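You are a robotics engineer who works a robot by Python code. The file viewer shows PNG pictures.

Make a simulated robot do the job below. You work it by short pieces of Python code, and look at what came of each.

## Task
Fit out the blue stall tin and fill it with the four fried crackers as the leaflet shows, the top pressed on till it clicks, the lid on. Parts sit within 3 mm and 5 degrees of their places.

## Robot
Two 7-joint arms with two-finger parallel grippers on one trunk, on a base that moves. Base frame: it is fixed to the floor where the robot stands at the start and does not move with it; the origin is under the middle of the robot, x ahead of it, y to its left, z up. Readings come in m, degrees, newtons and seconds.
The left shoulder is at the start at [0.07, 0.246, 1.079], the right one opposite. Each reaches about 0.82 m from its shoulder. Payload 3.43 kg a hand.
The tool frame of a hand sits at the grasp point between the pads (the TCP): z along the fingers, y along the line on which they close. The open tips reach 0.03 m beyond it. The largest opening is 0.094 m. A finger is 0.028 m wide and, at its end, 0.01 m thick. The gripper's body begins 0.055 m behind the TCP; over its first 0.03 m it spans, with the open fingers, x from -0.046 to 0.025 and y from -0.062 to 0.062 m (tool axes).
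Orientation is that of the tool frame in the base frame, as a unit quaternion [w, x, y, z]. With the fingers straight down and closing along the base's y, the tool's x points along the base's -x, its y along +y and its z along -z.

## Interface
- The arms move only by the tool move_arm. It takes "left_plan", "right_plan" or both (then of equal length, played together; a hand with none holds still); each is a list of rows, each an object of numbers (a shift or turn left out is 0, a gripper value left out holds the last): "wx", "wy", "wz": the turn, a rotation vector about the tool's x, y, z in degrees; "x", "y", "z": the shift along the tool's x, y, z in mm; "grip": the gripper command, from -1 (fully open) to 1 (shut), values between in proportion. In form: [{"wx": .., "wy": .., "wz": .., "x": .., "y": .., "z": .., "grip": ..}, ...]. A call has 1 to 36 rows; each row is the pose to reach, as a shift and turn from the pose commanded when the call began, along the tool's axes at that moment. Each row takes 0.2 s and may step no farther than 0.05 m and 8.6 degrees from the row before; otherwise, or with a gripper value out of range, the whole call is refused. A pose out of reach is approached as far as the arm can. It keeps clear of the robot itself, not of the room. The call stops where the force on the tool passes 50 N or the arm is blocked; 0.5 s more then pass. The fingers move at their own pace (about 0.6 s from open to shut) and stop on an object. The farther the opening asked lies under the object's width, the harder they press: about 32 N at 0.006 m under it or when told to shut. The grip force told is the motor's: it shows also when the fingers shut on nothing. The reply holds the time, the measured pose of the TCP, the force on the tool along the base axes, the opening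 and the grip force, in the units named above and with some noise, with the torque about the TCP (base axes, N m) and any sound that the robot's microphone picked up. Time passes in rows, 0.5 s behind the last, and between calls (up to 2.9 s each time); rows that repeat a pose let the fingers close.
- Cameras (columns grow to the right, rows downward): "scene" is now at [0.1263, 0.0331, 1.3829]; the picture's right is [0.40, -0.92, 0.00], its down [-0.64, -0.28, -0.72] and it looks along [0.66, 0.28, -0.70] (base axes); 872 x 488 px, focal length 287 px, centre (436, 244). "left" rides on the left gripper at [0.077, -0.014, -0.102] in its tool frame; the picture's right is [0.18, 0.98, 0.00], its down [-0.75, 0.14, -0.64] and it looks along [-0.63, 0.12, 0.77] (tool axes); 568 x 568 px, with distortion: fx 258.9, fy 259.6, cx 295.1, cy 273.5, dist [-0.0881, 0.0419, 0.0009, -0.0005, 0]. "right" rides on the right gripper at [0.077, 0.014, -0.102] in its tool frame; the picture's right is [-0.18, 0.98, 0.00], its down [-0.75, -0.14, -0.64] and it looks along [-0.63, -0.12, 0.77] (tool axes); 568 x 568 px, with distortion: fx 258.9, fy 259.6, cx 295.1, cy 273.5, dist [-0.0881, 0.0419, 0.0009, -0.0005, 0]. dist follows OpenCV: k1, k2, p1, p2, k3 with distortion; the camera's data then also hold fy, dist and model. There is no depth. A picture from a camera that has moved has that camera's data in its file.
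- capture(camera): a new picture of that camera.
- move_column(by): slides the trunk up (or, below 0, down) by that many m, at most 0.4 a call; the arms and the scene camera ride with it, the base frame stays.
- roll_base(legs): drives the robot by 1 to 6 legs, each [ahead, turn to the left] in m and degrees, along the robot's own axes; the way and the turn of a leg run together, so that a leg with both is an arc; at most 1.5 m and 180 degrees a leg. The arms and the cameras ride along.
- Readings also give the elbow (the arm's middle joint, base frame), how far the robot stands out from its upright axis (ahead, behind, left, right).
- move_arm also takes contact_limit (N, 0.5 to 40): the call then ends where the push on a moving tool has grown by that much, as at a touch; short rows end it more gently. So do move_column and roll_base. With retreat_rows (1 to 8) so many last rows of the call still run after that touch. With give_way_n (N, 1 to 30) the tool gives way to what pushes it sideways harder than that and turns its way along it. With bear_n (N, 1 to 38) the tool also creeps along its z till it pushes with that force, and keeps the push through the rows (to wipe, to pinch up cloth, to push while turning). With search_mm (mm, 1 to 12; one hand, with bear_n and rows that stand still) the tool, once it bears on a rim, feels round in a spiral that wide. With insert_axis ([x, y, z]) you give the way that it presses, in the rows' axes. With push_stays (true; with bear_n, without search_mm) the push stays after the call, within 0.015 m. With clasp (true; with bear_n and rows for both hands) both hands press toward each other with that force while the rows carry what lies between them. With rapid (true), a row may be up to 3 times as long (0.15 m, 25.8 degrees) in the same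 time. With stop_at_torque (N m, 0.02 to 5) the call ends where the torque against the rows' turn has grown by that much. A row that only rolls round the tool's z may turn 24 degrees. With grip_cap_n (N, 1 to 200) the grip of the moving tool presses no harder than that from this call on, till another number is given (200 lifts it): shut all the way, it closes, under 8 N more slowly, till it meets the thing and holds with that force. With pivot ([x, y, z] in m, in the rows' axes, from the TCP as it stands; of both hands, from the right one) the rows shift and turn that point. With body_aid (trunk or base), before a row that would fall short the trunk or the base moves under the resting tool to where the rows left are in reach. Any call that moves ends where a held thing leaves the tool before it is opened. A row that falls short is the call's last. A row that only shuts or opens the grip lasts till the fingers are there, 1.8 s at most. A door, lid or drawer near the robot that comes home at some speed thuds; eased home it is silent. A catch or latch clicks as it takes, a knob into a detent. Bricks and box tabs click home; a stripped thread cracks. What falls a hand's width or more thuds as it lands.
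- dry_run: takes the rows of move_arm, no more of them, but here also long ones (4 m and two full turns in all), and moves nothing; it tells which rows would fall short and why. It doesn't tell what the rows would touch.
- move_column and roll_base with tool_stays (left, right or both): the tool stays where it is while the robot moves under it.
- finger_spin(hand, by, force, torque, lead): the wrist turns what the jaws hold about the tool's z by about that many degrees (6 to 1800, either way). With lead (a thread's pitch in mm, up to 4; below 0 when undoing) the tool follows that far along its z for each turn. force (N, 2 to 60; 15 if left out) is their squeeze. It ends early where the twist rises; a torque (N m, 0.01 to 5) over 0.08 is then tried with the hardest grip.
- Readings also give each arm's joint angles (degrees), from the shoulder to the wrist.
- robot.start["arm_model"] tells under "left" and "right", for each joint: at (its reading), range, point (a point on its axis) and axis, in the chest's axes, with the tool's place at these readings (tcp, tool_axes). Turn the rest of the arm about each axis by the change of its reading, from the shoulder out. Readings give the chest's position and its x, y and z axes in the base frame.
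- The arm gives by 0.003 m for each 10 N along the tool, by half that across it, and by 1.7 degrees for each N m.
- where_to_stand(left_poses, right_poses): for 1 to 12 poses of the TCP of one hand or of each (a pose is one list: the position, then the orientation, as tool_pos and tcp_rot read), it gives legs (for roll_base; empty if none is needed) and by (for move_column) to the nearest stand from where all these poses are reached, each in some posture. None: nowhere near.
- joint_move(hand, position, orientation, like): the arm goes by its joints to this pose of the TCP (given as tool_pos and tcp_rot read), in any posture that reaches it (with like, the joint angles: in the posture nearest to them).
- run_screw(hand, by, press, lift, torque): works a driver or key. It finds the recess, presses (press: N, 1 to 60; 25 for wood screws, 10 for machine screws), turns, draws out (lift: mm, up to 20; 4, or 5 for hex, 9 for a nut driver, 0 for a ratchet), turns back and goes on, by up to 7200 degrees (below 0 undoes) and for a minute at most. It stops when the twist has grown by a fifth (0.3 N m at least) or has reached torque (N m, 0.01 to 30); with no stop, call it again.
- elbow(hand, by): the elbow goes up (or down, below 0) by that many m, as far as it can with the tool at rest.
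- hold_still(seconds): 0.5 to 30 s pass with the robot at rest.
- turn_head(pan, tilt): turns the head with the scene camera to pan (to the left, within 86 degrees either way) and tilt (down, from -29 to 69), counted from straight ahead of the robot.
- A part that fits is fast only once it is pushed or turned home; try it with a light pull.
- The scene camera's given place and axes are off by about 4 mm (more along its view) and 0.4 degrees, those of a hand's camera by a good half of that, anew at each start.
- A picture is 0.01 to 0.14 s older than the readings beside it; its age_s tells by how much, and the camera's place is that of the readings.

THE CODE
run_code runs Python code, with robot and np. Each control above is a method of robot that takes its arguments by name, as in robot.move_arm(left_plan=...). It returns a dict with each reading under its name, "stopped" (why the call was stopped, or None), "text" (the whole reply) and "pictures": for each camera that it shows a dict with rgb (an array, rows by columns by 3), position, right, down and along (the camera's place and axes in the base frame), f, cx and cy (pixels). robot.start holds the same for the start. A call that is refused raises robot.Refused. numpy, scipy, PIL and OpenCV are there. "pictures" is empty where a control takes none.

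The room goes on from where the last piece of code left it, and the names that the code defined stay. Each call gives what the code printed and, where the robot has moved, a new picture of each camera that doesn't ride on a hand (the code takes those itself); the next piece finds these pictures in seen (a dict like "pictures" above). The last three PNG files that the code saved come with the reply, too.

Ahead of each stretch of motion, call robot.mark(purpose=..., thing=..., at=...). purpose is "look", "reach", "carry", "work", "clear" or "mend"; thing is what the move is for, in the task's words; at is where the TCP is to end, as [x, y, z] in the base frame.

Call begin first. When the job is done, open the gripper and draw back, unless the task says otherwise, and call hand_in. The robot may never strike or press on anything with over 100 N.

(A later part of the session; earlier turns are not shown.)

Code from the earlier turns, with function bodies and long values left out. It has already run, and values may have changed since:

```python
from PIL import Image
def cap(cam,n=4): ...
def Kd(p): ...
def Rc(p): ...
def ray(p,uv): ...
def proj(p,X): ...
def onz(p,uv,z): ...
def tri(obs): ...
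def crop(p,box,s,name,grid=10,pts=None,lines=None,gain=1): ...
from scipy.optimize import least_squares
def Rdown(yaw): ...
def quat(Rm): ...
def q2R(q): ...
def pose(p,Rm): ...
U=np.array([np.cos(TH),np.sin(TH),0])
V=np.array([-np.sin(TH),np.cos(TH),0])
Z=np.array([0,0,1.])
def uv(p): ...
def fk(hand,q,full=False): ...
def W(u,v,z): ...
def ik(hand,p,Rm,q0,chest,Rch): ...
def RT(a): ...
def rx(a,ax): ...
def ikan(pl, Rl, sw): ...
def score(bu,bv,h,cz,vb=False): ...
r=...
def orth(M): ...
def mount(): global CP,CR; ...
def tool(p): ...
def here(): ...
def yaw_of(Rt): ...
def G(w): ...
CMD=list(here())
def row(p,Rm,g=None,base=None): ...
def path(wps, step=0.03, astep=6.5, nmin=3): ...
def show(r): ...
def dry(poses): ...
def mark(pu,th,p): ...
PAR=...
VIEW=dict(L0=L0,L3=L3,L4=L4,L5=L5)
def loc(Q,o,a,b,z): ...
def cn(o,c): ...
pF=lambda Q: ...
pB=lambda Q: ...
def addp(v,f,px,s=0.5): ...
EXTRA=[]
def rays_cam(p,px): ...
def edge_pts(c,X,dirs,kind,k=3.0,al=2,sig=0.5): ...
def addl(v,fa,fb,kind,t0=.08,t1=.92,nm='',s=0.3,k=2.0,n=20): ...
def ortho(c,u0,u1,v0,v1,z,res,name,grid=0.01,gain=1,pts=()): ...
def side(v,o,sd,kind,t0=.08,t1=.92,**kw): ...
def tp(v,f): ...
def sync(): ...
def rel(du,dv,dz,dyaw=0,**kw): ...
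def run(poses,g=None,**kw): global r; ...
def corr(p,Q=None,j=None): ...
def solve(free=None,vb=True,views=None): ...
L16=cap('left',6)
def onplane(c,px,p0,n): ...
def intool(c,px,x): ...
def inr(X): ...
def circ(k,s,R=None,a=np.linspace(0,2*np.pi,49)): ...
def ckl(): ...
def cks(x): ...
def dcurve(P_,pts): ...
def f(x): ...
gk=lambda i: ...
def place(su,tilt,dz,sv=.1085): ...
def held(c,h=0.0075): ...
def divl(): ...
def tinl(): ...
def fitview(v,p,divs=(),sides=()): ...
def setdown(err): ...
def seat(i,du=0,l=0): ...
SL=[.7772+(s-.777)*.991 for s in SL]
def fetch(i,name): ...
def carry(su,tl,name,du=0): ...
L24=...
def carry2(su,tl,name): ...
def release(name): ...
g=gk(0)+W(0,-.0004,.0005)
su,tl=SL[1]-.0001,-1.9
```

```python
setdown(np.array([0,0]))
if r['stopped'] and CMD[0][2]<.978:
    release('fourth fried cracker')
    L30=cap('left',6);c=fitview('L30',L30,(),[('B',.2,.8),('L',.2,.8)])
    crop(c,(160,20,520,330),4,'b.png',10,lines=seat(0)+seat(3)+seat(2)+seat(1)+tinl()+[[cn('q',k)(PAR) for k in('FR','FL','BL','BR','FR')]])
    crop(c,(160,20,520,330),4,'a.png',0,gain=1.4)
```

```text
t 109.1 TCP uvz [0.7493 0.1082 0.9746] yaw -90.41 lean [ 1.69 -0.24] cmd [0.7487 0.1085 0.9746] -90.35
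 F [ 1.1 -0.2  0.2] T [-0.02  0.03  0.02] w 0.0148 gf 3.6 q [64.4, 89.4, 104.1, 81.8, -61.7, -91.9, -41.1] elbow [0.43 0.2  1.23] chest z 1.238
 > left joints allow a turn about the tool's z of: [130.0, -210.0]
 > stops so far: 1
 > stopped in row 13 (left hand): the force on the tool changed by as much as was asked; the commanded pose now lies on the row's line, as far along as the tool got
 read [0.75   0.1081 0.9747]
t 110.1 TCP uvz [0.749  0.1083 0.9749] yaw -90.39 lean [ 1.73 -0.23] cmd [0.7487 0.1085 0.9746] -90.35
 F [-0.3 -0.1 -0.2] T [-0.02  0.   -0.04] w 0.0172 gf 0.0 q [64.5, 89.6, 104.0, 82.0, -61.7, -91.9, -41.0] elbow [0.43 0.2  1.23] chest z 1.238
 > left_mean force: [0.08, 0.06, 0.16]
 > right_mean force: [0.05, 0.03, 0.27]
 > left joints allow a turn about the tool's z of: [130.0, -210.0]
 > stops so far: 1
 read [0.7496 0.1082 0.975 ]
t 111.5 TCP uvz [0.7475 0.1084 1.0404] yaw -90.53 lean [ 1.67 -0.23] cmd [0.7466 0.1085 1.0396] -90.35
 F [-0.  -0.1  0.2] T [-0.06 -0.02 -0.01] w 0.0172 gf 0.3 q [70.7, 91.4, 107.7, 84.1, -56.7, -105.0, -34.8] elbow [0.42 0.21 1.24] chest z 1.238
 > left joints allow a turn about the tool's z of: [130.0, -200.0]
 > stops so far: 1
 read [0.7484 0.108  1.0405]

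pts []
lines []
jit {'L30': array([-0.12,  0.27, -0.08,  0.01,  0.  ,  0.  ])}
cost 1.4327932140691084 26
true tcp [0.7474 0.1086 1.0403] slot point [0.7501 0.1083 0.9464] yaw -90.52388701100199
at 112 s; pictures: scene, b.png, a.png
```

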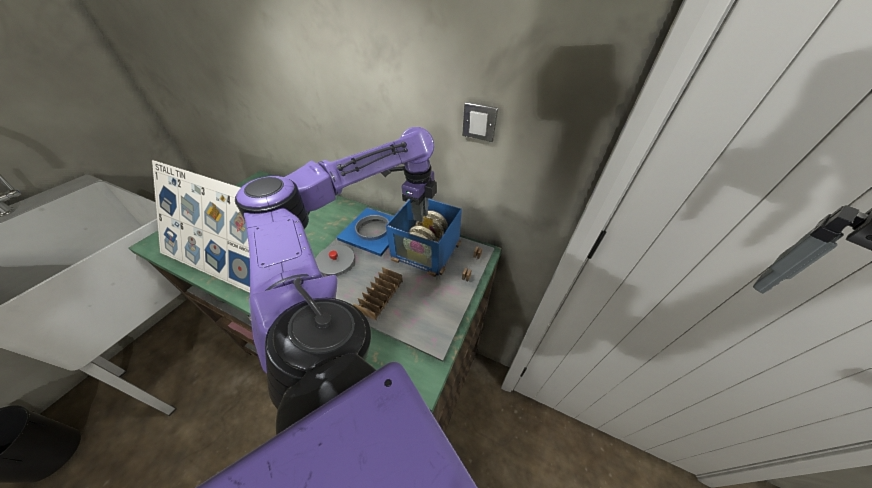

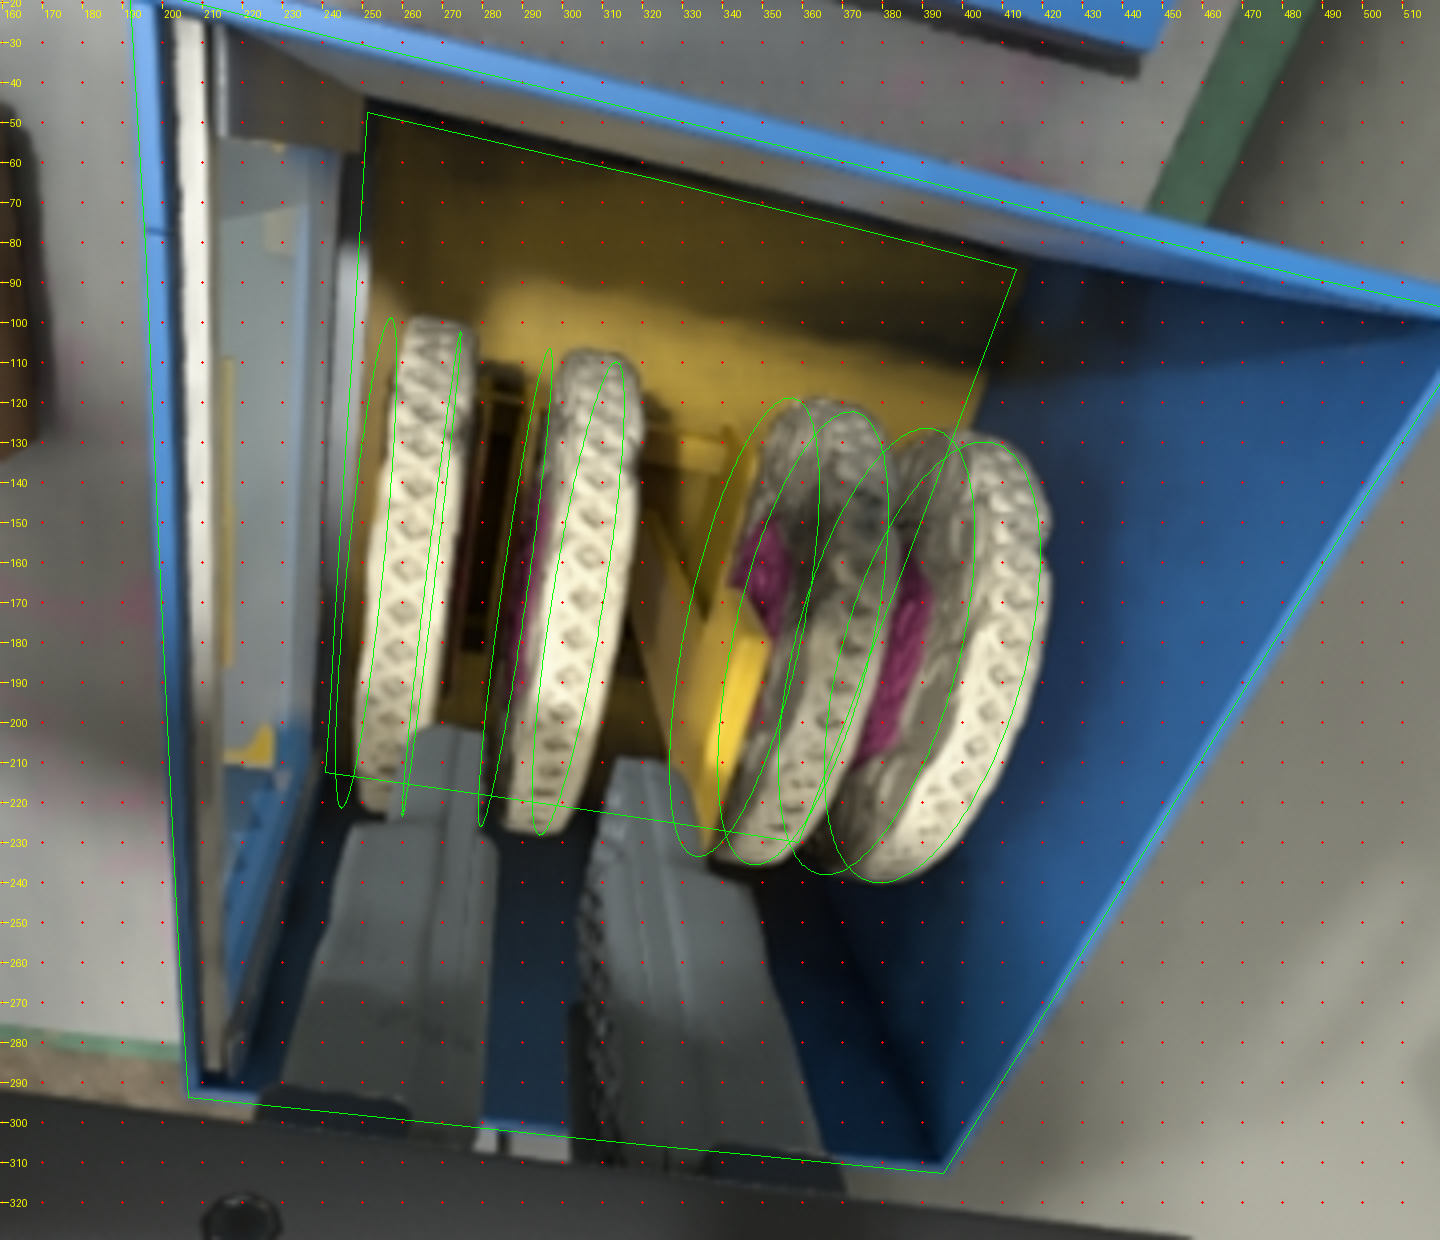

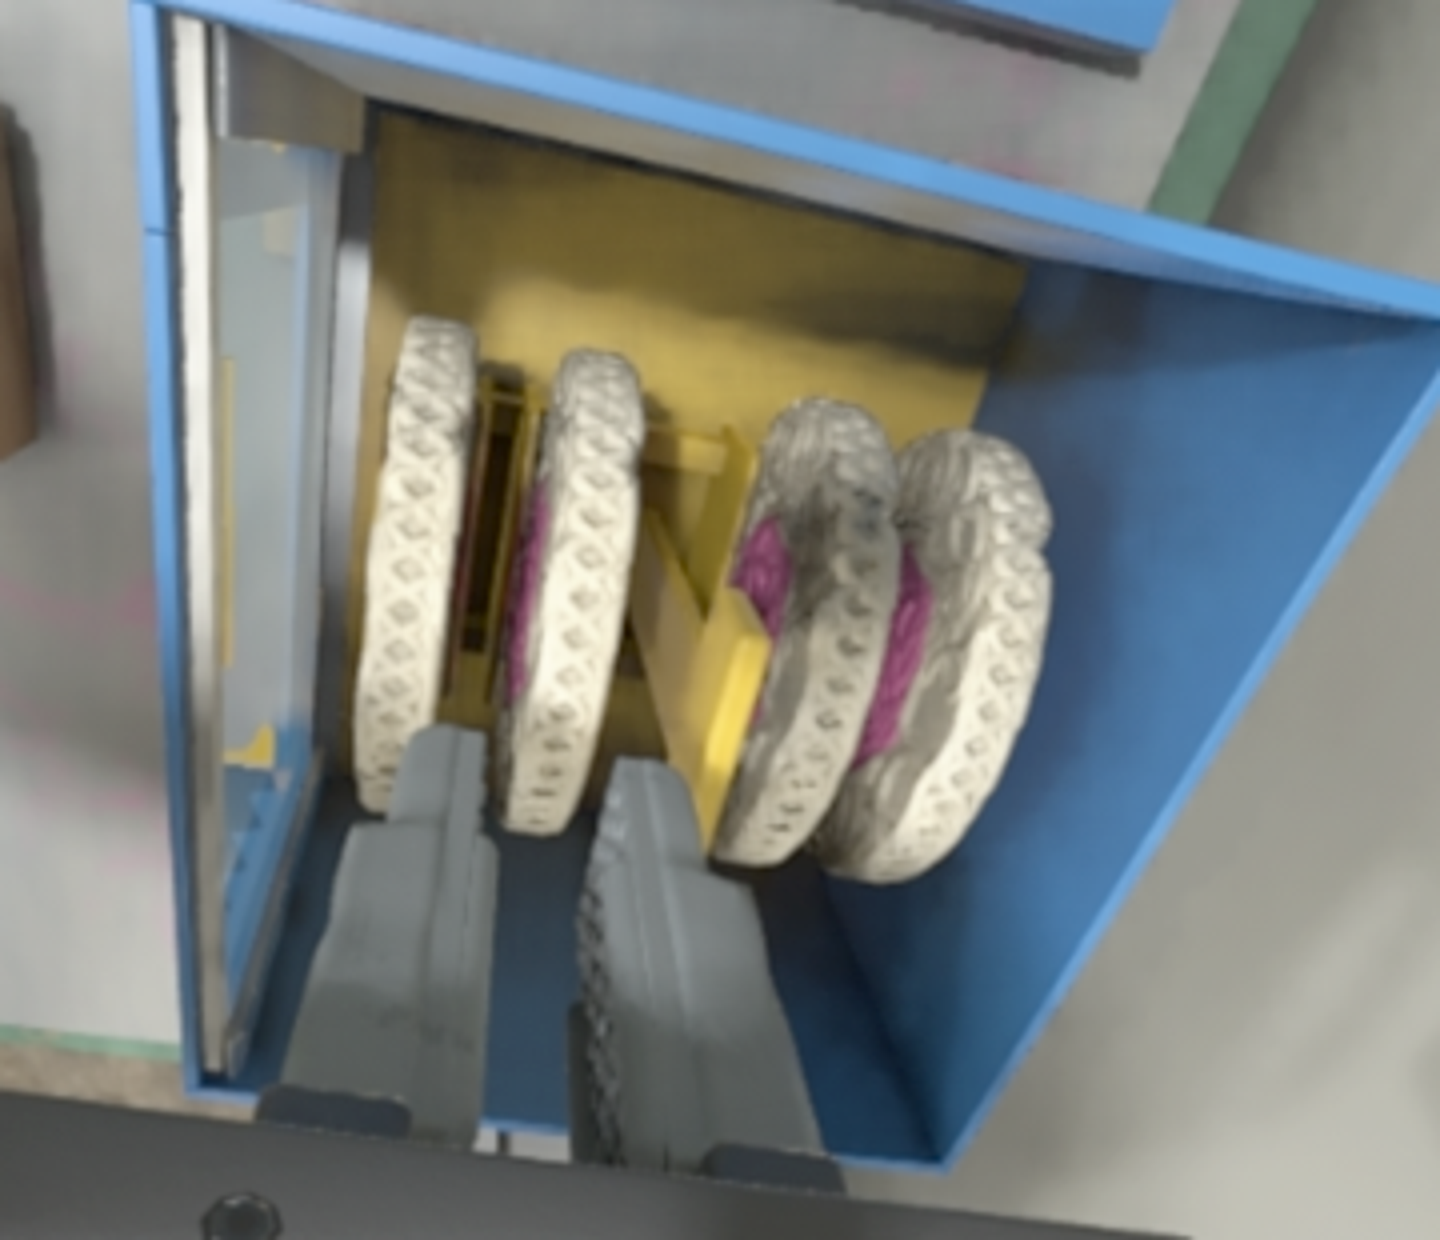

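```python
for sd,t0,t1 in [('F',.15,.85),('R',.75,.95)]: side('L30','t',sd,'bridge',t0,t1,s=0.8,k=2)
solve(free=[],views=['L30']);c=corr(L30)
a=ortho(c,.68,.87,.015,.205,PAR['qz'],0.00022,None,0.01,gain=2.0)
b=ortho(corr(L16),.68,.87,.015,.205,PAR['qz'],0.00022,None,0.01,gain=2.0)
Image.fromarray(np.hstack([b,a])).save('a.png')
a=ortho(c,.70,.85,.05,.16,.9837,0.00016,None,0.005,gain=1.2)
b=ortho(corr(L24),.70,.85,.05,.16,.9837,0.00016,None,0.005,gain=1.2)
Image.fromarray(np.hstack([b,a])).save('b.png')
```

```text
few L30 tF

pts []
lines [('L30', 'tR', array([-0.3, -0.5]))]
jit {'L30': array([-0.34,  0.24,  0.29, -0.  ,  0.  , -0.01])}
cost 1.9738098098932113 28
at 112 s; pictures: a.png, b.png
```

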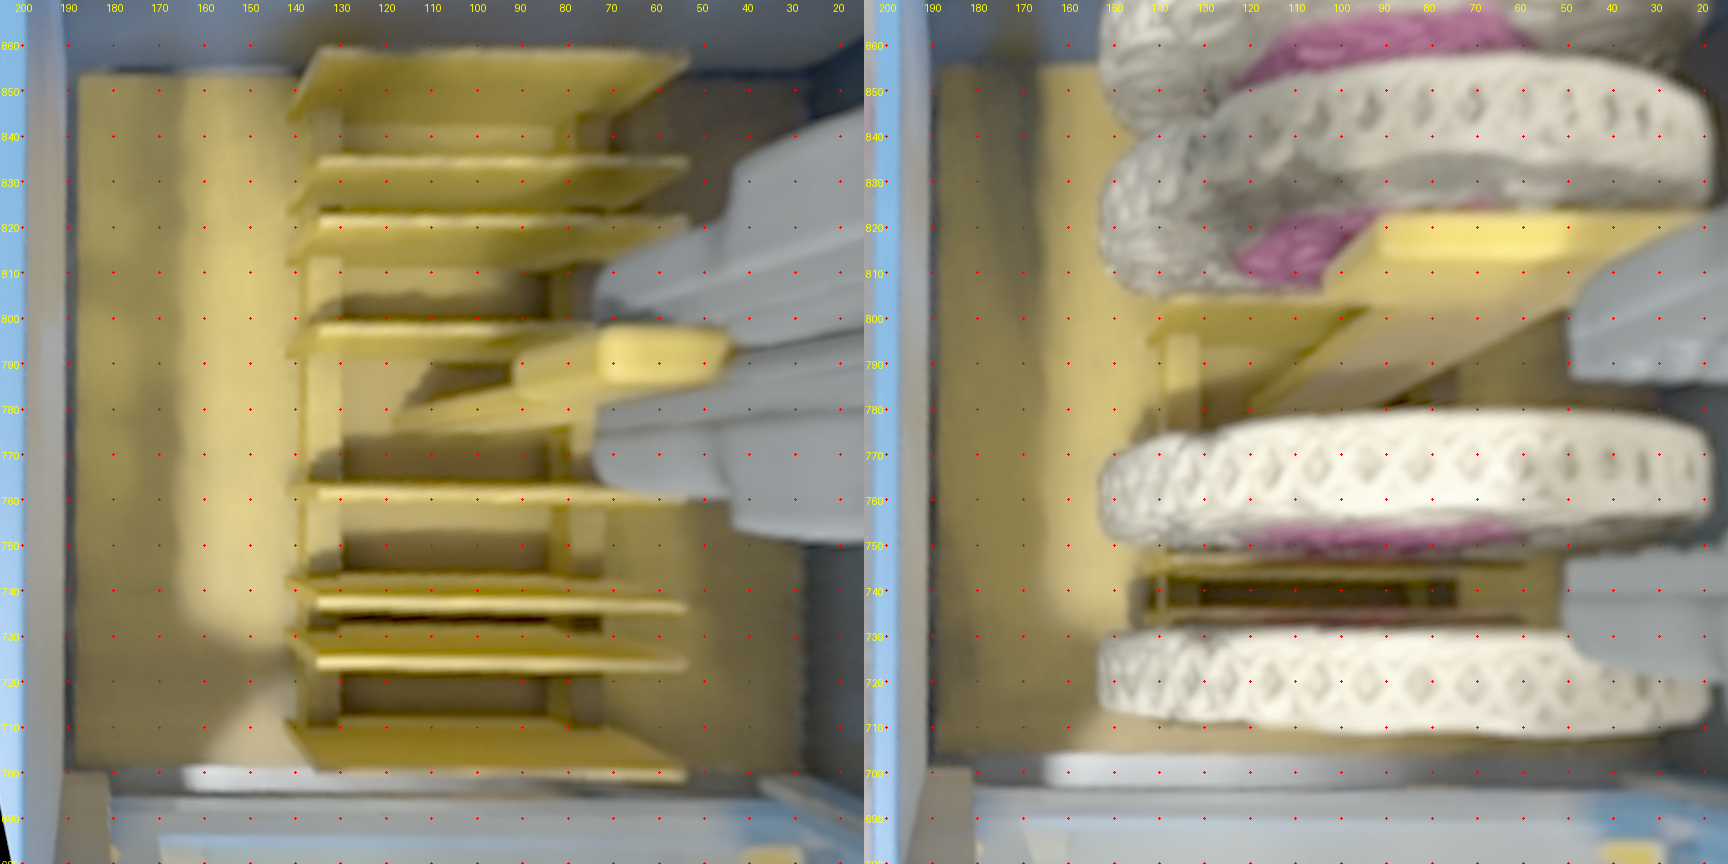

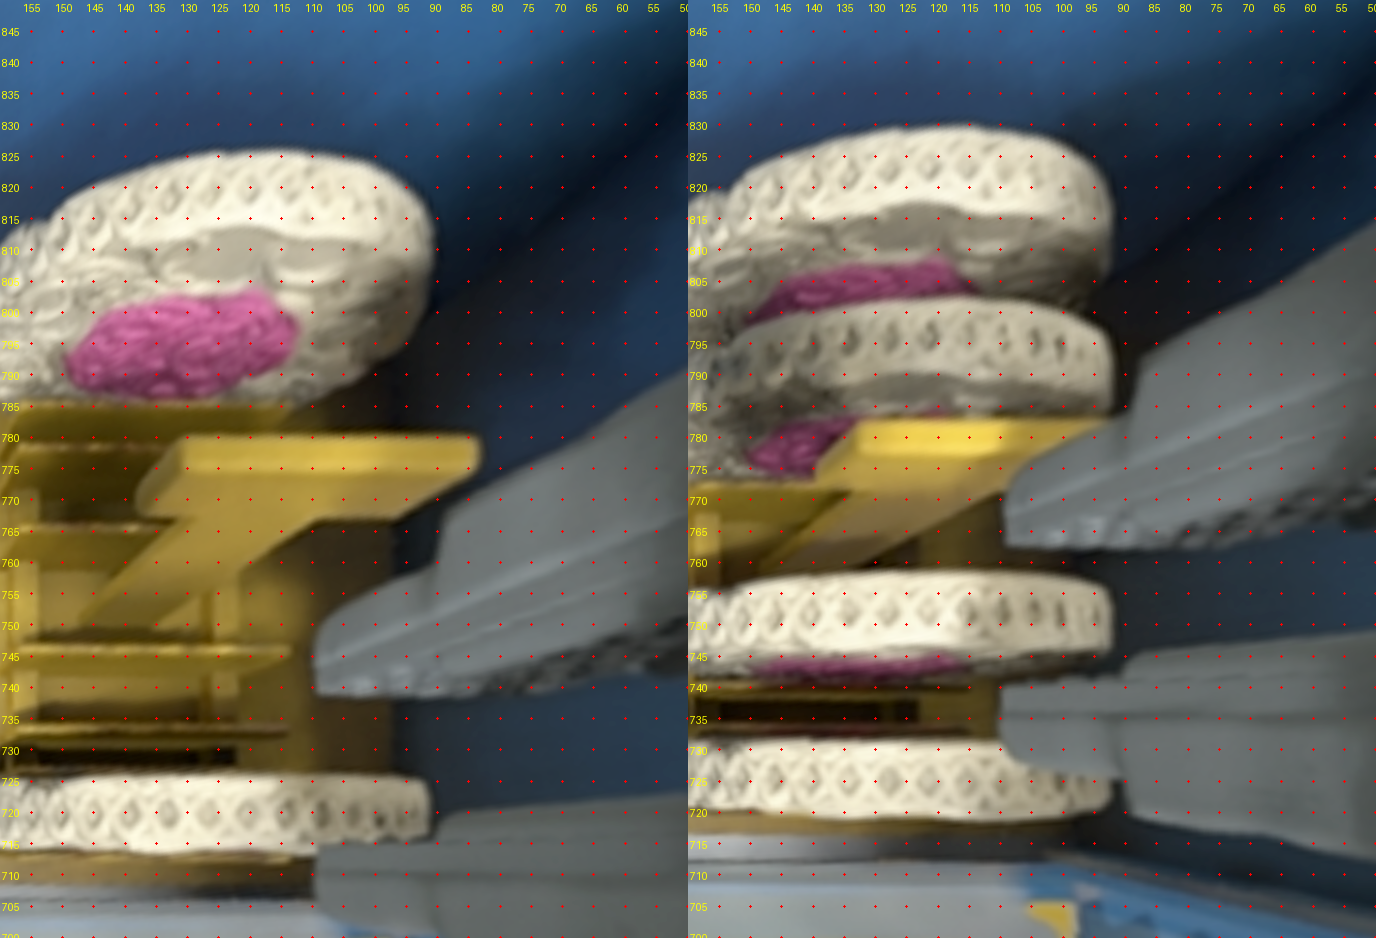

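```python
g=W(.7798,.109,1.000)
mark('mend','yellow rack',W(.7772,.109,1.0))
Rh=rx(np.radians(-0.2),V)@RT(-90.05)
run(path([(g+W(-.003,0,.03),Rh),(g,Rh)],step=0.02),G(0.024))
L31=cap('left',4);c=fitview('L31',L31,(),[('B',.2,.6),('L',.4,.8)])
ortho(c,.70,.85,.05,.16,.9837,0.00016,'a.png',0.005,gain=1.2)
```

```text
t 113.2 TCP uvz [0.7792 0.1096 1.0014] yaw -90.06 lean [-0.19  0.13] cmd [0.7798 0.109  1.    ] -90.05
 F [0.3 0.1 0.4] T [ 0.01 -0.02 -0.02] w 0.0242 gf 0.0 q [69.9, 82.5, 105.2, 71.1, -59.1, -102.4, -40.1] elbow [0.46 0.18 1.22] chest z 1.238
 > left joints allow a turn about the tool's z of: [130.0, -210.0]
 > stops so far: 1
 read [0.78   0.1091 1.0009]

pts []
lines []
jit {'L31': array([-0.28, -0.46, -0.25, -0.  ,  0.01, -0.  ])}
cost 1.7440914708814912 26
true tcp [0.7789 0.1091 1.0011] slot point [0.7786 0.1093 0.9071] yaw -90.06468475587153
at 113 s; pictures: scene, a.png
```

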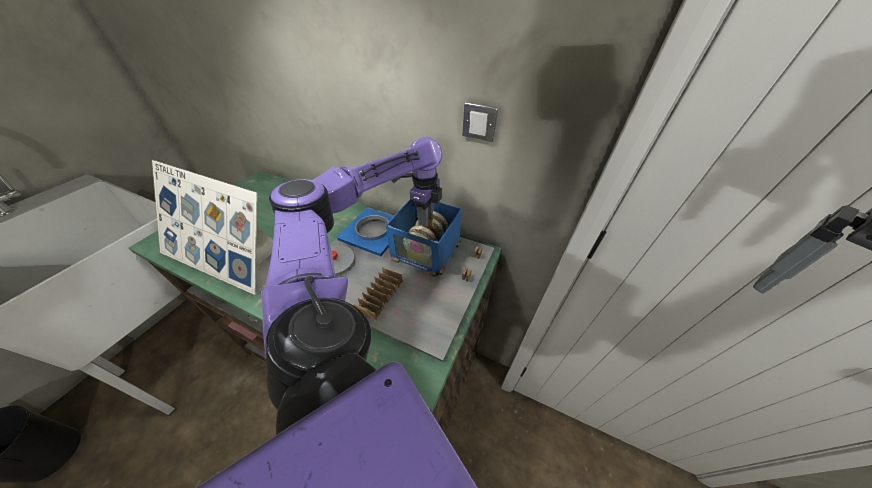

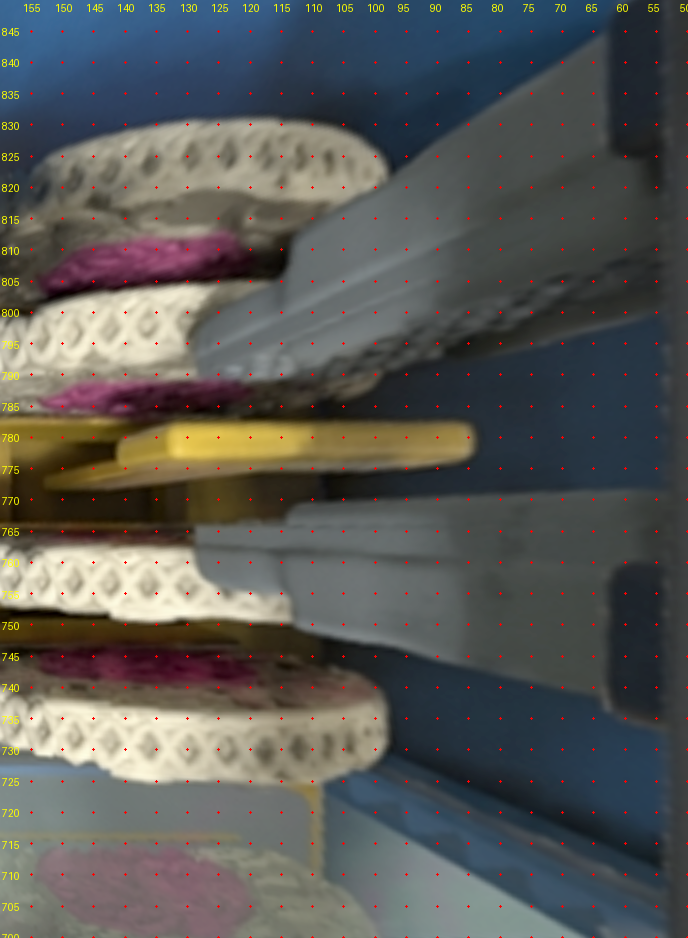

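```python
run([tuple(CMD)],1,grip_cap_n=20)
g=CMD[0].copy()
run([(g+W(-.0003,0,.001),Rh),(g+W(-.001,0,.0016),Rh),(g+W(-.0019,0,.0012),Rh),(g+W(-.0019,0,0),Rh)])
L32=cap('left',6);c=fitview('L32',L32,(),[('B',.2,.6),('L',.4,.8)])
a=ortho(c,.68,.87,.015,.205,PAR['qz'],0.00022,None,0.01,gain=2.0)
b=ortho(corr(L16),.68,.87,.015,.205,PAR['qz'],0.00022,None,0.01,gain=2.0)
Image.fromarray(np.hstack([b,a])).save('a.png')
```

```text
t 114.8 TCP uvz [0.7794 0.1089 0.9996] yaw -90.07 lean [-0.13  0.11] cmd [0.7798 0.109  1.    ] -90.05
 F [ 0.1 -0.1  0.5] T [ 0.02 -0.01  0.02] w 0.0056 gf 19.4 q [69.9, 82.6, 105.1, 71.2, -59.2, -102.2, -40.2] elbow [0.46 0.18 1.22] chest z 1.238
 > left_mean force: [0.01, 0.0, 0.27]
 > right_mean force: [0.1, -0.12, 0.1]
 > left joints allow a turn about the tool's z of: [130.0, -210.0]
 > stops so far: 1
 read [0.7796 0.109  1.0006]
t 116.4 TCP uvz [0.7769 0.1085 1.0002] yaw -90.08 lean [-0.1   0.13] cmd [0.7779 0.109  1.    ] -90.05
 F [ 0.  -0.5 -1.3] T [0.02 0.01 0.  ] w 0.0056 gf 19.8 q [69.9, 83.0, 105.0, 71.8, -59.1, -102.1, -40.1] elbow [0.45 0.18 1.22] chest z 1.238
 > left joints allow a turn about the tool's z of: [130.0, -210.0]
 > stops so far: 1
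 read [0.7778 0.11   1.0009]

pts []
lines []
jit {'L32': array([ 0.51, -0.49,  0.37, -0.01, -0.01,  0.  ])}
cost 2.055078426864232 26
true tcp [0.7774 0.108  1.0006] slot point [0.7773 0.1081 0.9066] yaw -90.07691998967971
at 116 s; pictures: scene, a.png
```

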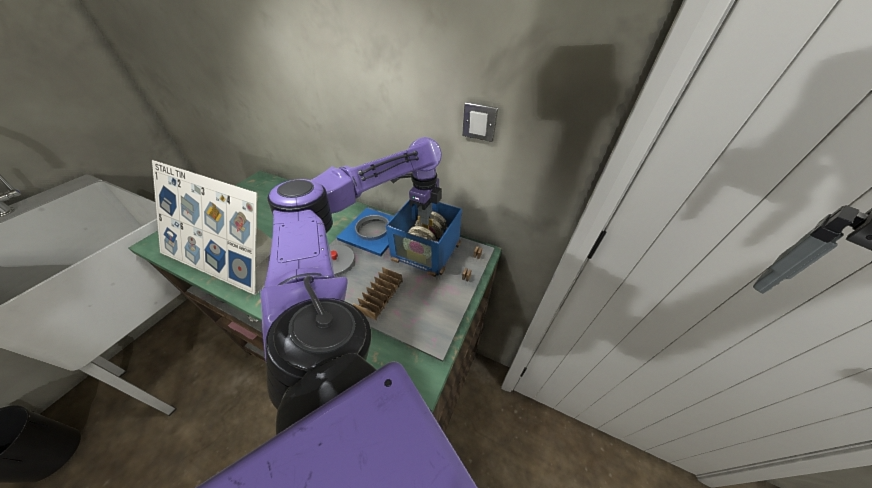

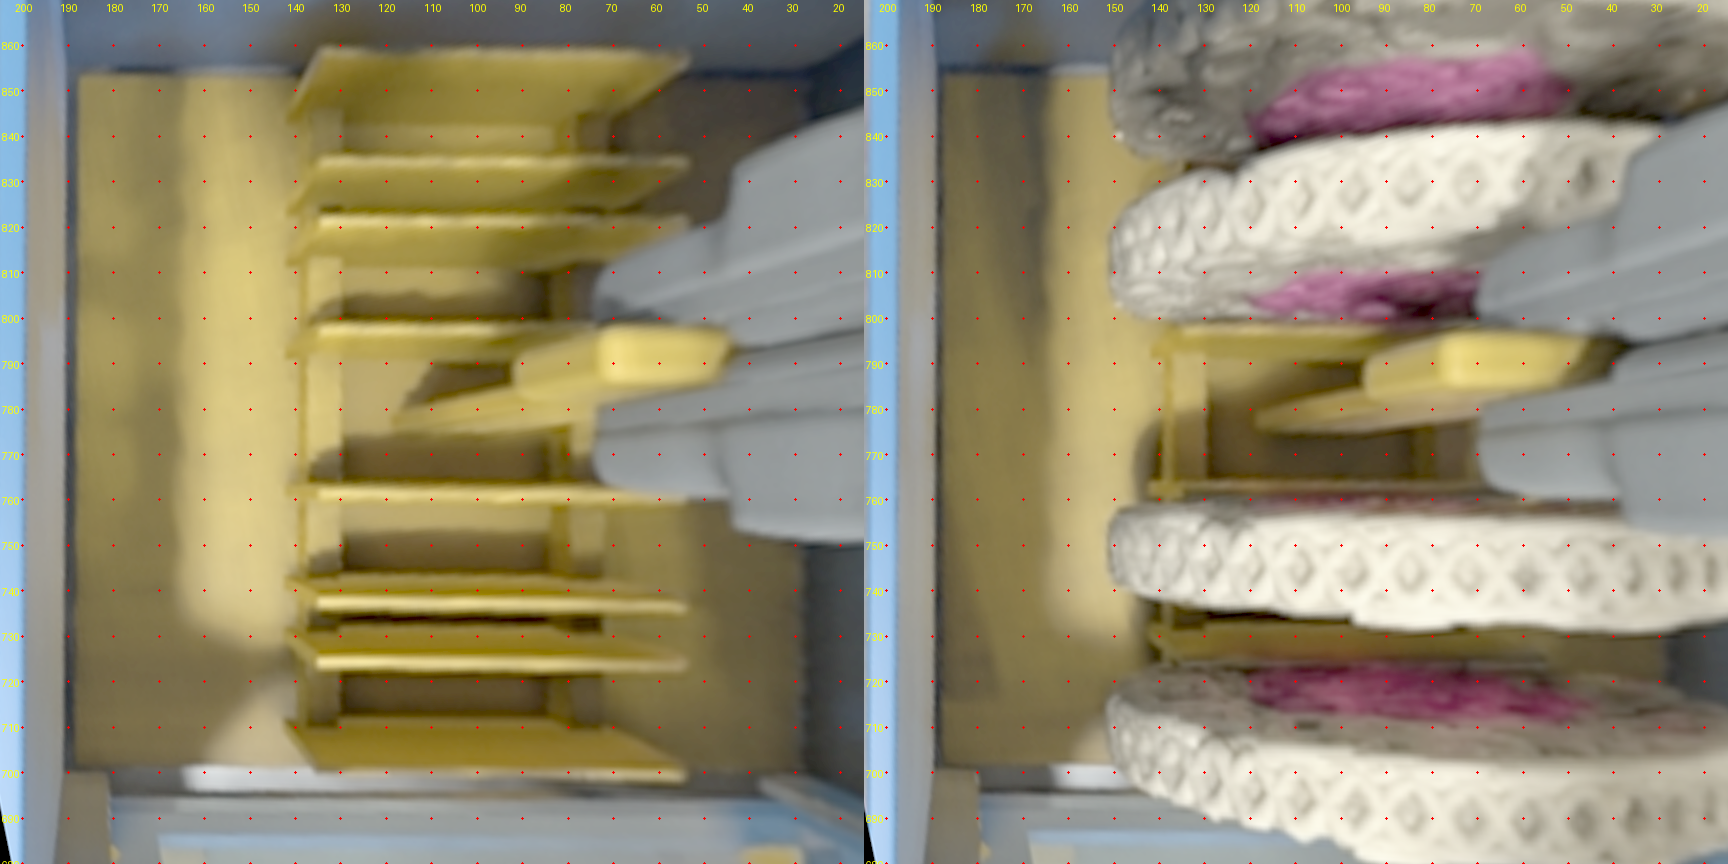

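```python
mark('clear','yellow rack',CMD[0]+Z*.04)
run([(CMD[0]-Z*.0003,CMD[1])],G(0.03))
L33=cap('left',6);c=fitview('L33',L33,(),[('B',.2,.6),('L',.4,.8)])
crop(c,(100,20,460,330),4,'b.png',10,lines=seat(0)+seat(3)+seat(2)+seat(1)+tinl()+[[cn('q',k)(PAR) for k in('FR','FL','BL','BR','FR')]])
ring=lambda Q,R=None,z=None,a=np.linspace(0,2*np.pi,91):W(Q['ou'],Q['ov'],z or Q['cz'])+(R or Q['cr'])*(np.cos(a)[:,None]*U+np.sin(a)[:,None]*V)
RG=[('L4',[(540,124.5),(554.3,138),(540,164.5),(508,181),(497.5,178),(515,132.5),(498,148.5)]),('L0',[(327,283),(301,301),(349.7,298),(308,289),(343,287),(342,311)]),('L5',[(555,138.5),(512,211.5),(545,197),(502,209.5)])]
CC={v:corr(VIEW[v]) for v,_ in RG}
def f(x):
    Q=dict(ou=x[0],ov=x[1],cr=x[2],cz=x[3]);return np.concatenate([dcurve(proj(CC[v],ring(Q)),p) for v,p in RG])
s=least_squares(f,[.7694,.3131,.055,.885],x_scale='jac');print(s.x,s.fun.round(1))
PAR.update(cr=s.x[2],cz=s.x[3])
```

```text
t 117.2 TCP uvz [0.7766 0.1106 1.001 ] yaw -90.11 lean [0.02 0.18] cmd [0.7779 0.109  0.9997] -90.05
 F [ 0.5  0.2 -0.4] T [-0.01  0.02  0.  ] w 0.0296 gf 0.0 q [70.0, 83.1, 105.0, 72.0, -59.0, -102.2, -39.9] elbow [0.45 0.18 1.23] chest z 1.238
 > left joints allow a turn about the tool's z of: [130.0, -210.0]
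 > stops so far: 1
 read [0.7771 0.1099 1.0012]
few L33 tL
few L33 tL

pts []
lines []
jit {'L33': array([ 0.1 , -0.  ,  0.08, -0.  , -0.  ,  0.  ])}
cost 1.3359161377448219 24
true tcp [0.7767 0.1106 1.0011] slot point [0.7767 0.1109 0.9071] yaw -90.10905951595205
[0.7708 0.3145 0.0573 0.8797] [-0.3  0.9  0.6  0.3  0.1 -0.   0.5 -0.1  0.2 -0.1  0.   0.1 -0.3 -0.4  0.2 -0.9 -0.6]
at 117 s; pictures: scene, b.png
```

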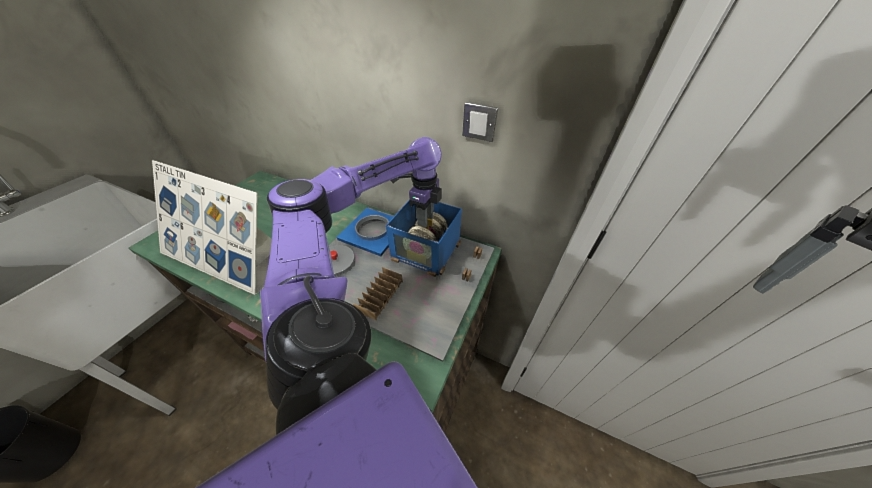

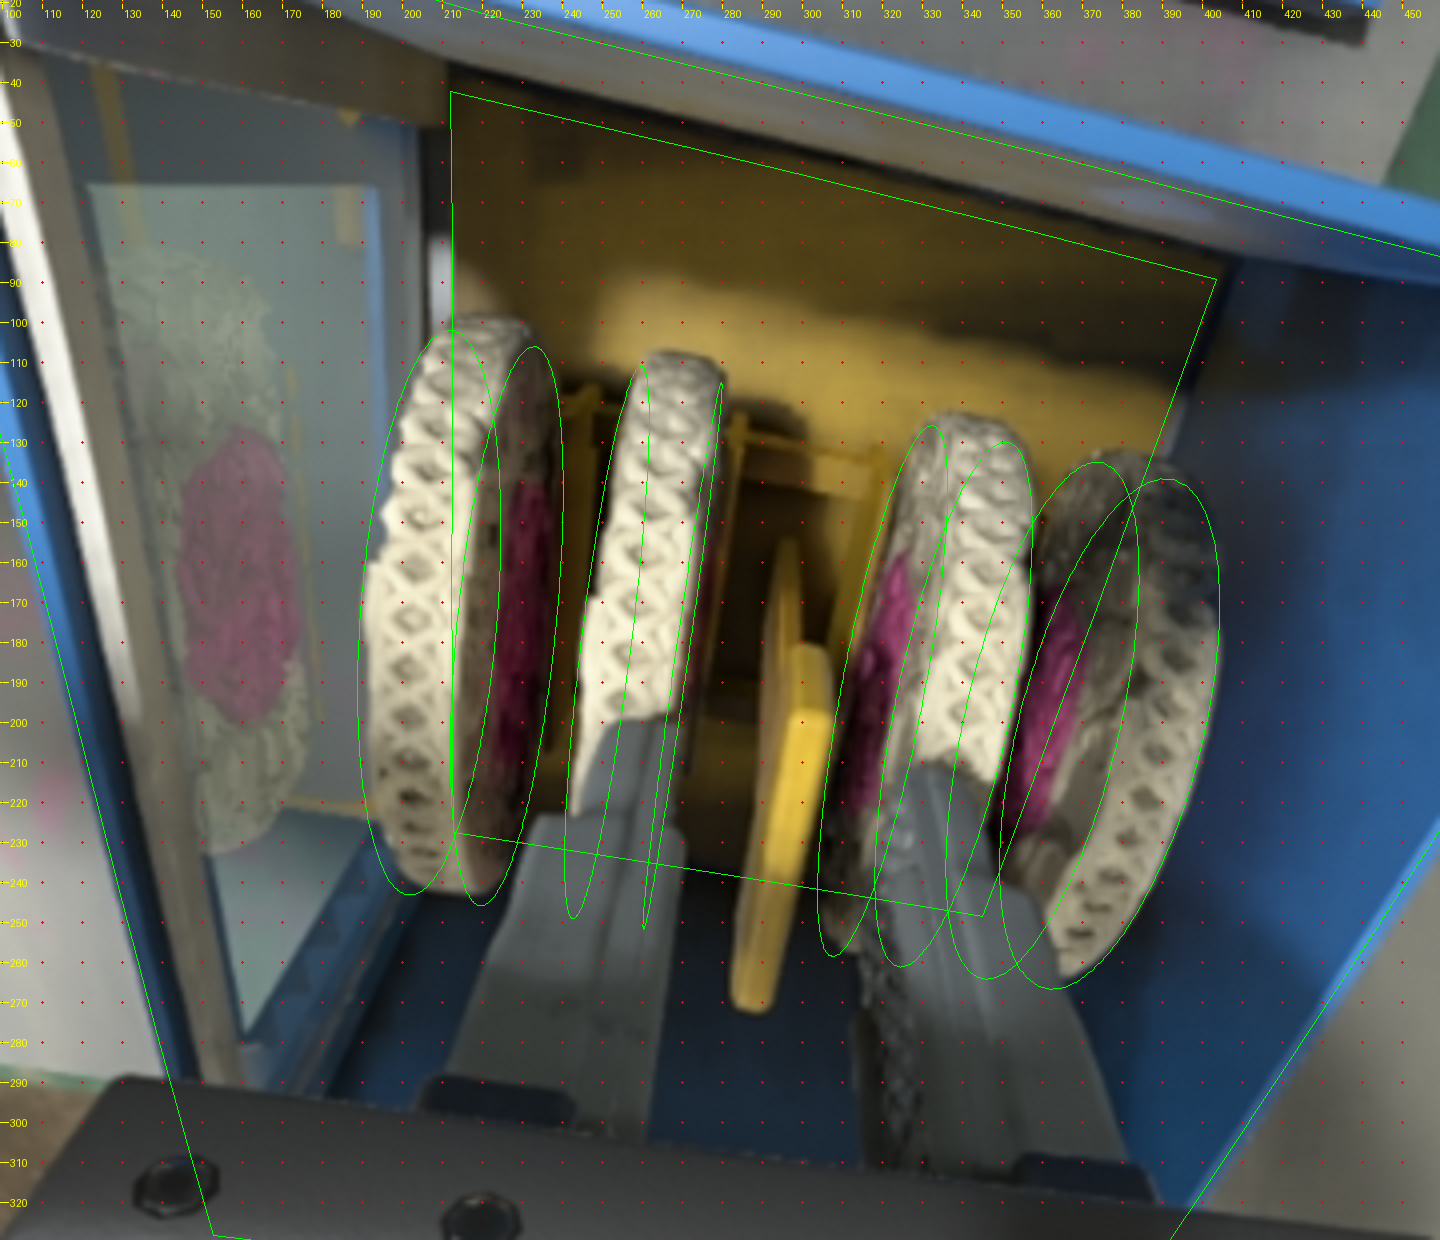

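```python
g=W(.7295,.2732,.899);mark('reach','blue top',g)
ps=path([(W(.777,.112,1.04),RT(-90)),(W(.752,.20,1.056),RT(-66)),(W(.731,.27,1.025),RT(-46)),(g+Z*.075,RT(-45))],step=0.028)
dry(ps+[(g,RT(-45))]);run(ps)
L34=cap('left',6);VIEW['L34']=L34;c=corr(L34)
topl=lambda:[[cn('o',k)(PAR) for k in('FR','FL','BL','BR','FR')],ring(PAR)]
crop(c,(0,0,568,340),3,'a.png',20,lines=topl()+tinl())
```

```text
every row is in reach
t 120.2 TCP uvz [0.7291 0.273  0.9744] yaw -45.34 lean [-0.09  0.34] cmd [0.7295 0.2732 0.974 ] -45.0
 F [ 0.7 -1.1  0.1] T [ 0.02  0.01 -0.01] w 0.0296 gf 0.1 q [71.5, 94.9, 92.6, 62.1, -54.1, -91.8, -21.9] elbow [0.41 0.22 1.24] chest z 1.238
 > left joints allow a turn about the tool's z of: [150.0, -190.0]
 > stops so far: 1
 read [0.7295 0.2738 0.9762]
at 120 s; pictures: scene, a.png
```

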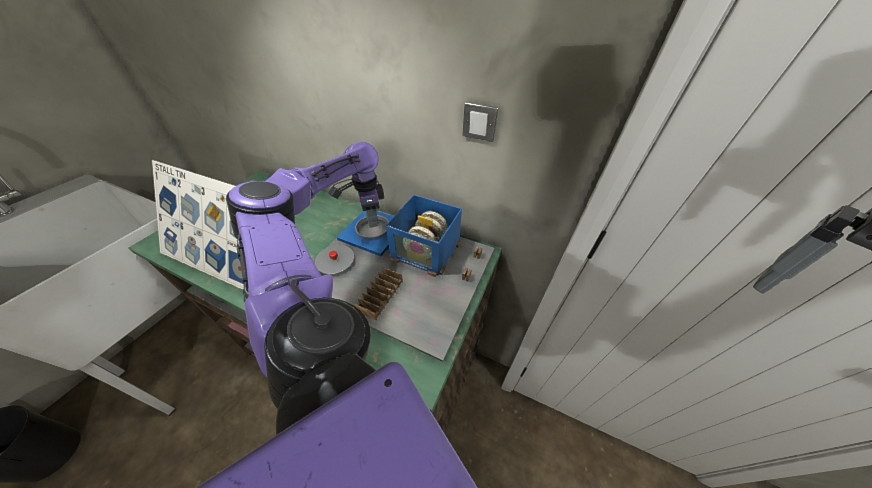

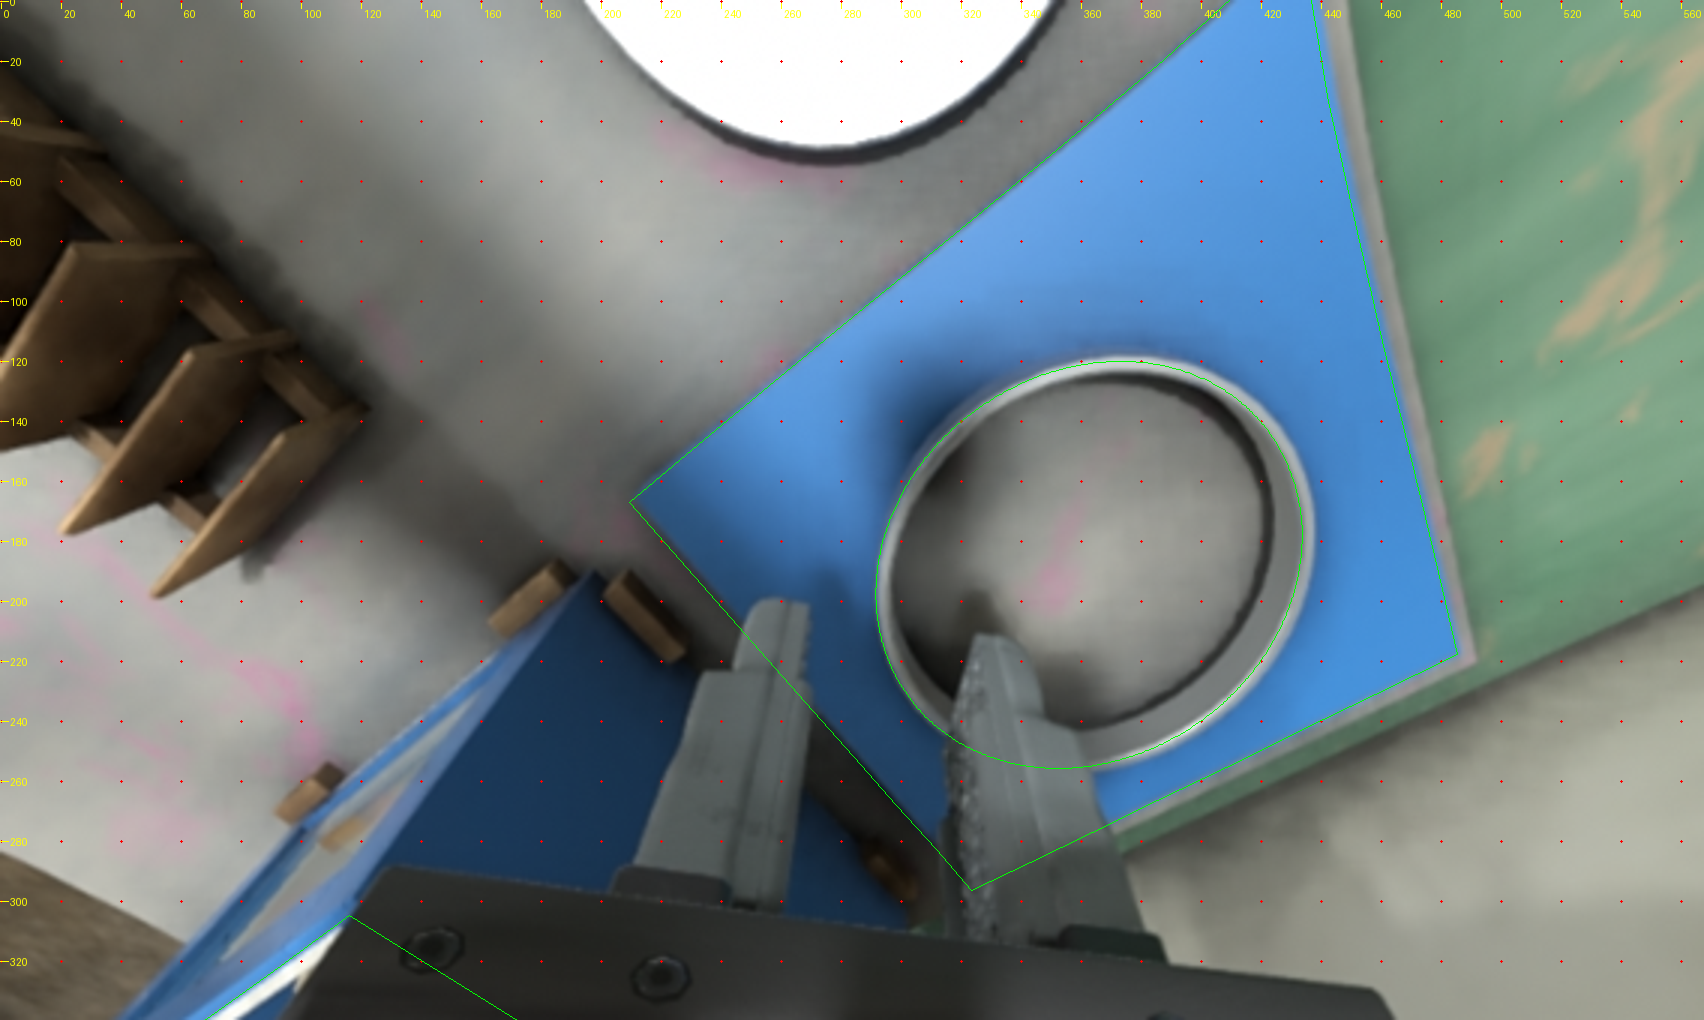

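```python
for sd,t0,t1 in [('F',.05,.85),('L',.2,.9),('B',.35,.95),('R',.03,.22)]: side('L34','o',sd,'yb',t0,t1,k=3)
addp('L34',cn('b','BL'),(491.5,219.5))
def ringobs(v,fr,a,kind='ridge',k=3,s=0.6):
    c=corr(VIEW[v]);X=fr(PAR,a);D=fr(PAR,a+1e-3)-X;D/=np.linalg.norm(D,axis=1)[:,None]
    px=edge_pts(c,X,D,kind,k,al=1);aa=np.linspace(0,2*np.pi,121)
    EXTRA.append((v,lambda Q,c:np.array(dcurve(proj(c,fr(Q,aa)),px))/s));return px
solve(free=['ou','ov','oy','oa','oz'],views=['L34','L4','L5','L9','L12','L0','L3','L16'],vb=False)
px=ringobs('L34',lambda Q,a:ring(Q,a=a),np.radians(np.arange(-25,255,14)))
for v,p in RG: EXTRA.append((v,lambda Q,c,p=p:np.array(dcurve(proj(c,ring(Q)),p))/0.7))
solve(free=['ou','ov','oy','oa','oz','cr','cz'],views=['L34','L4','L5','L9','L12','L0','L3','L16'])
c=corr(L34);print(uv(c['tcp']),np.round(dcurve(proj(c,ring(PAR)),px),1))
ortho(c,.67,.87,.215,.415,PAR['cz'],0.00018,'a.png',0.01)
```

```text
ou=0.7699(0.0003), ov=0.3138(0.0003), oy=-0.1968(0.0733), oa=0.0888(0.0002), oz=0.8667(0.0006), cr=0.0569(0.0002), cz=0.8806(0.0006)
pts [('L3', (439.0, 221.0), array([0.2, 0.9])), ('L4', (402.0, 178.3), array([0.1, 1.5])), ('L4', (496.5, 151.0), array([ 0.8, -0.1])), ('L4', (486.5, 229.5), array([-0.8, -0.3])), ('L4', (408.2, 248.5), array([-0.,  1.])), ('L9', (291.3, 17.7), array([-0.2, -0.8])), ('L12', (101.5, 276.0), array([ 0.4, -1.1])), ('L16', (347.7, 252.5), array([-1.1, -1.1]))]
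lines [('L4', 'tR', array([ 0.5, -0.1])), ('L4', 'tL', array([-0.5, -0. ]))]
jit {'L9': array([ 0.17, -0.3 , -0.54,  0.07,  0.01,  0.02]), 'L12': array([-0.  , -0.5 , -0.26, -0.01, -0.04, -0.02]), 'L0': array([-0.05, -0.33, -0.07, -0.02,  0.  , -0.  ]), 'L3': array([ 0.06, -0.2 ,  0.13, -0.03, -0.  , -0.01]), 'L16': array([ 0.09, -0.16,  0.95, -0.  ,  0.  , -0.04])}
cost 57.1631820171784 348
[0.7292 0.2724 0.9747] [ 0.2 -0.5 -0.5 -0.5 -0.4 -0.4  0.6  0.9  0.7  0.4  0.2 -0.7 -0.8 -0.5 -0.4  0.9  1.3 -0.4 -0.2 -0.1]
at 120 s; pictures: a.png
```

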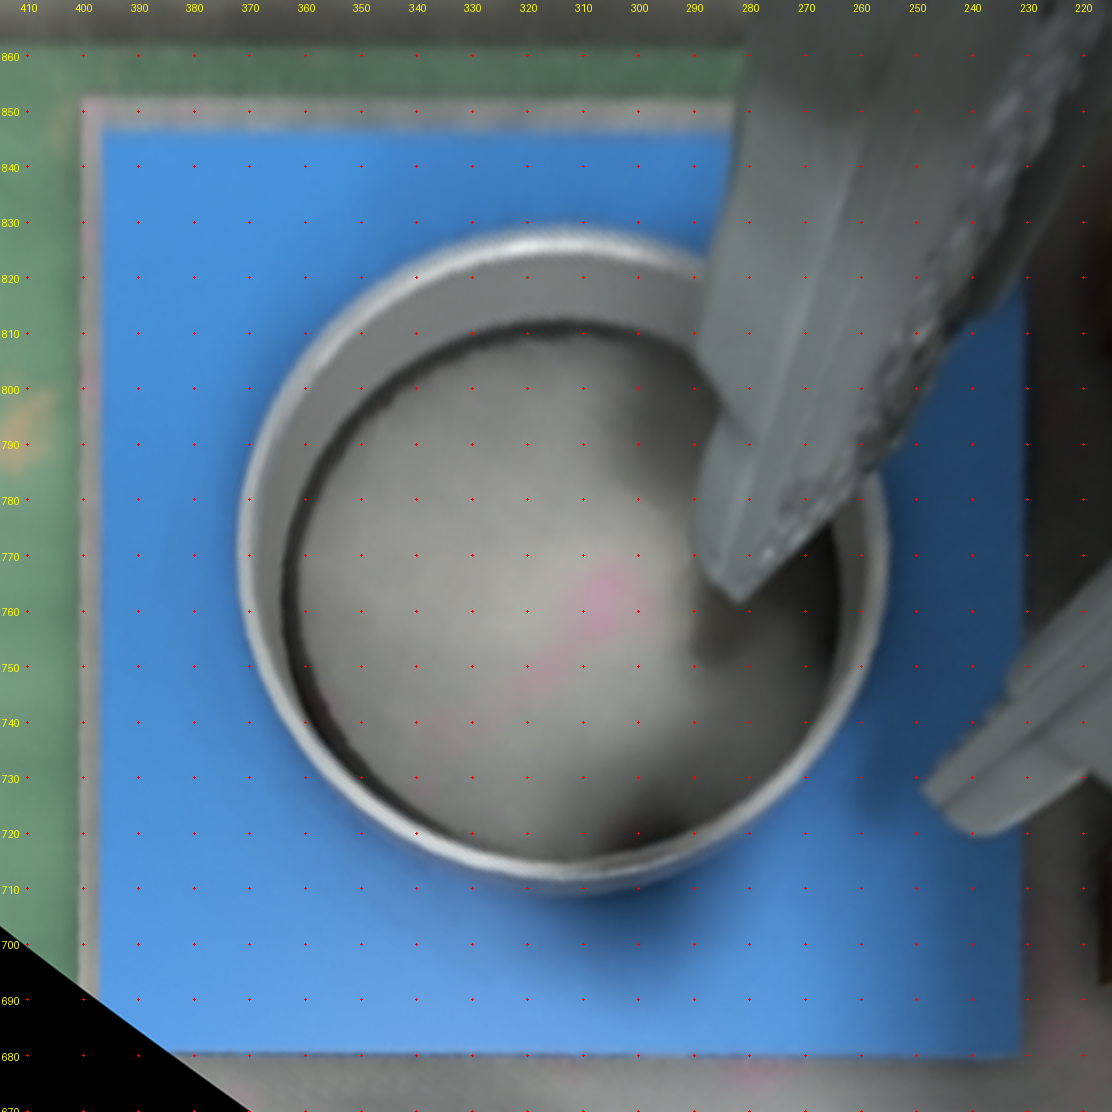

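```python
CMD[:]=[(c['tcp']+np.array(r['left_tool_pos'])+CMD[0])/3,c['Rt']]
g=W(.7302,.2741,.898)
run(path([(g,RT(-45.2))],step=0.022),G(0.02))
L35=cap('left',6);VIEW['L35']=L35;c=corr(L35)
crop(c,(0,0,568,340),3,'a.png',20,lines=topl()+tinl())
```

```text
t 121.9 TCP uvz [0.7291 0.2736 0.8983] yaw -44.76 lean [-0.19 -0.16] cmd [0.7302 0.2741 0.898 ] -45.2
 F [-0.7 -0.4  0.5] T [0.01 0.02 0.03] w 0.0206 gf 0.0 q [66.5, 88.4, 83.2, 54.5, -49.9, -77.4, -31.1] elbow [0.43 0.2  1.22] chest z 1.238
 > left joints allow a turn about the tool's z of: [140.0, -200.0]
 > stops so far: 1
 read [0.7307 0.2738 0.897 ]
at 122 s; pictures: scene, a.png
```

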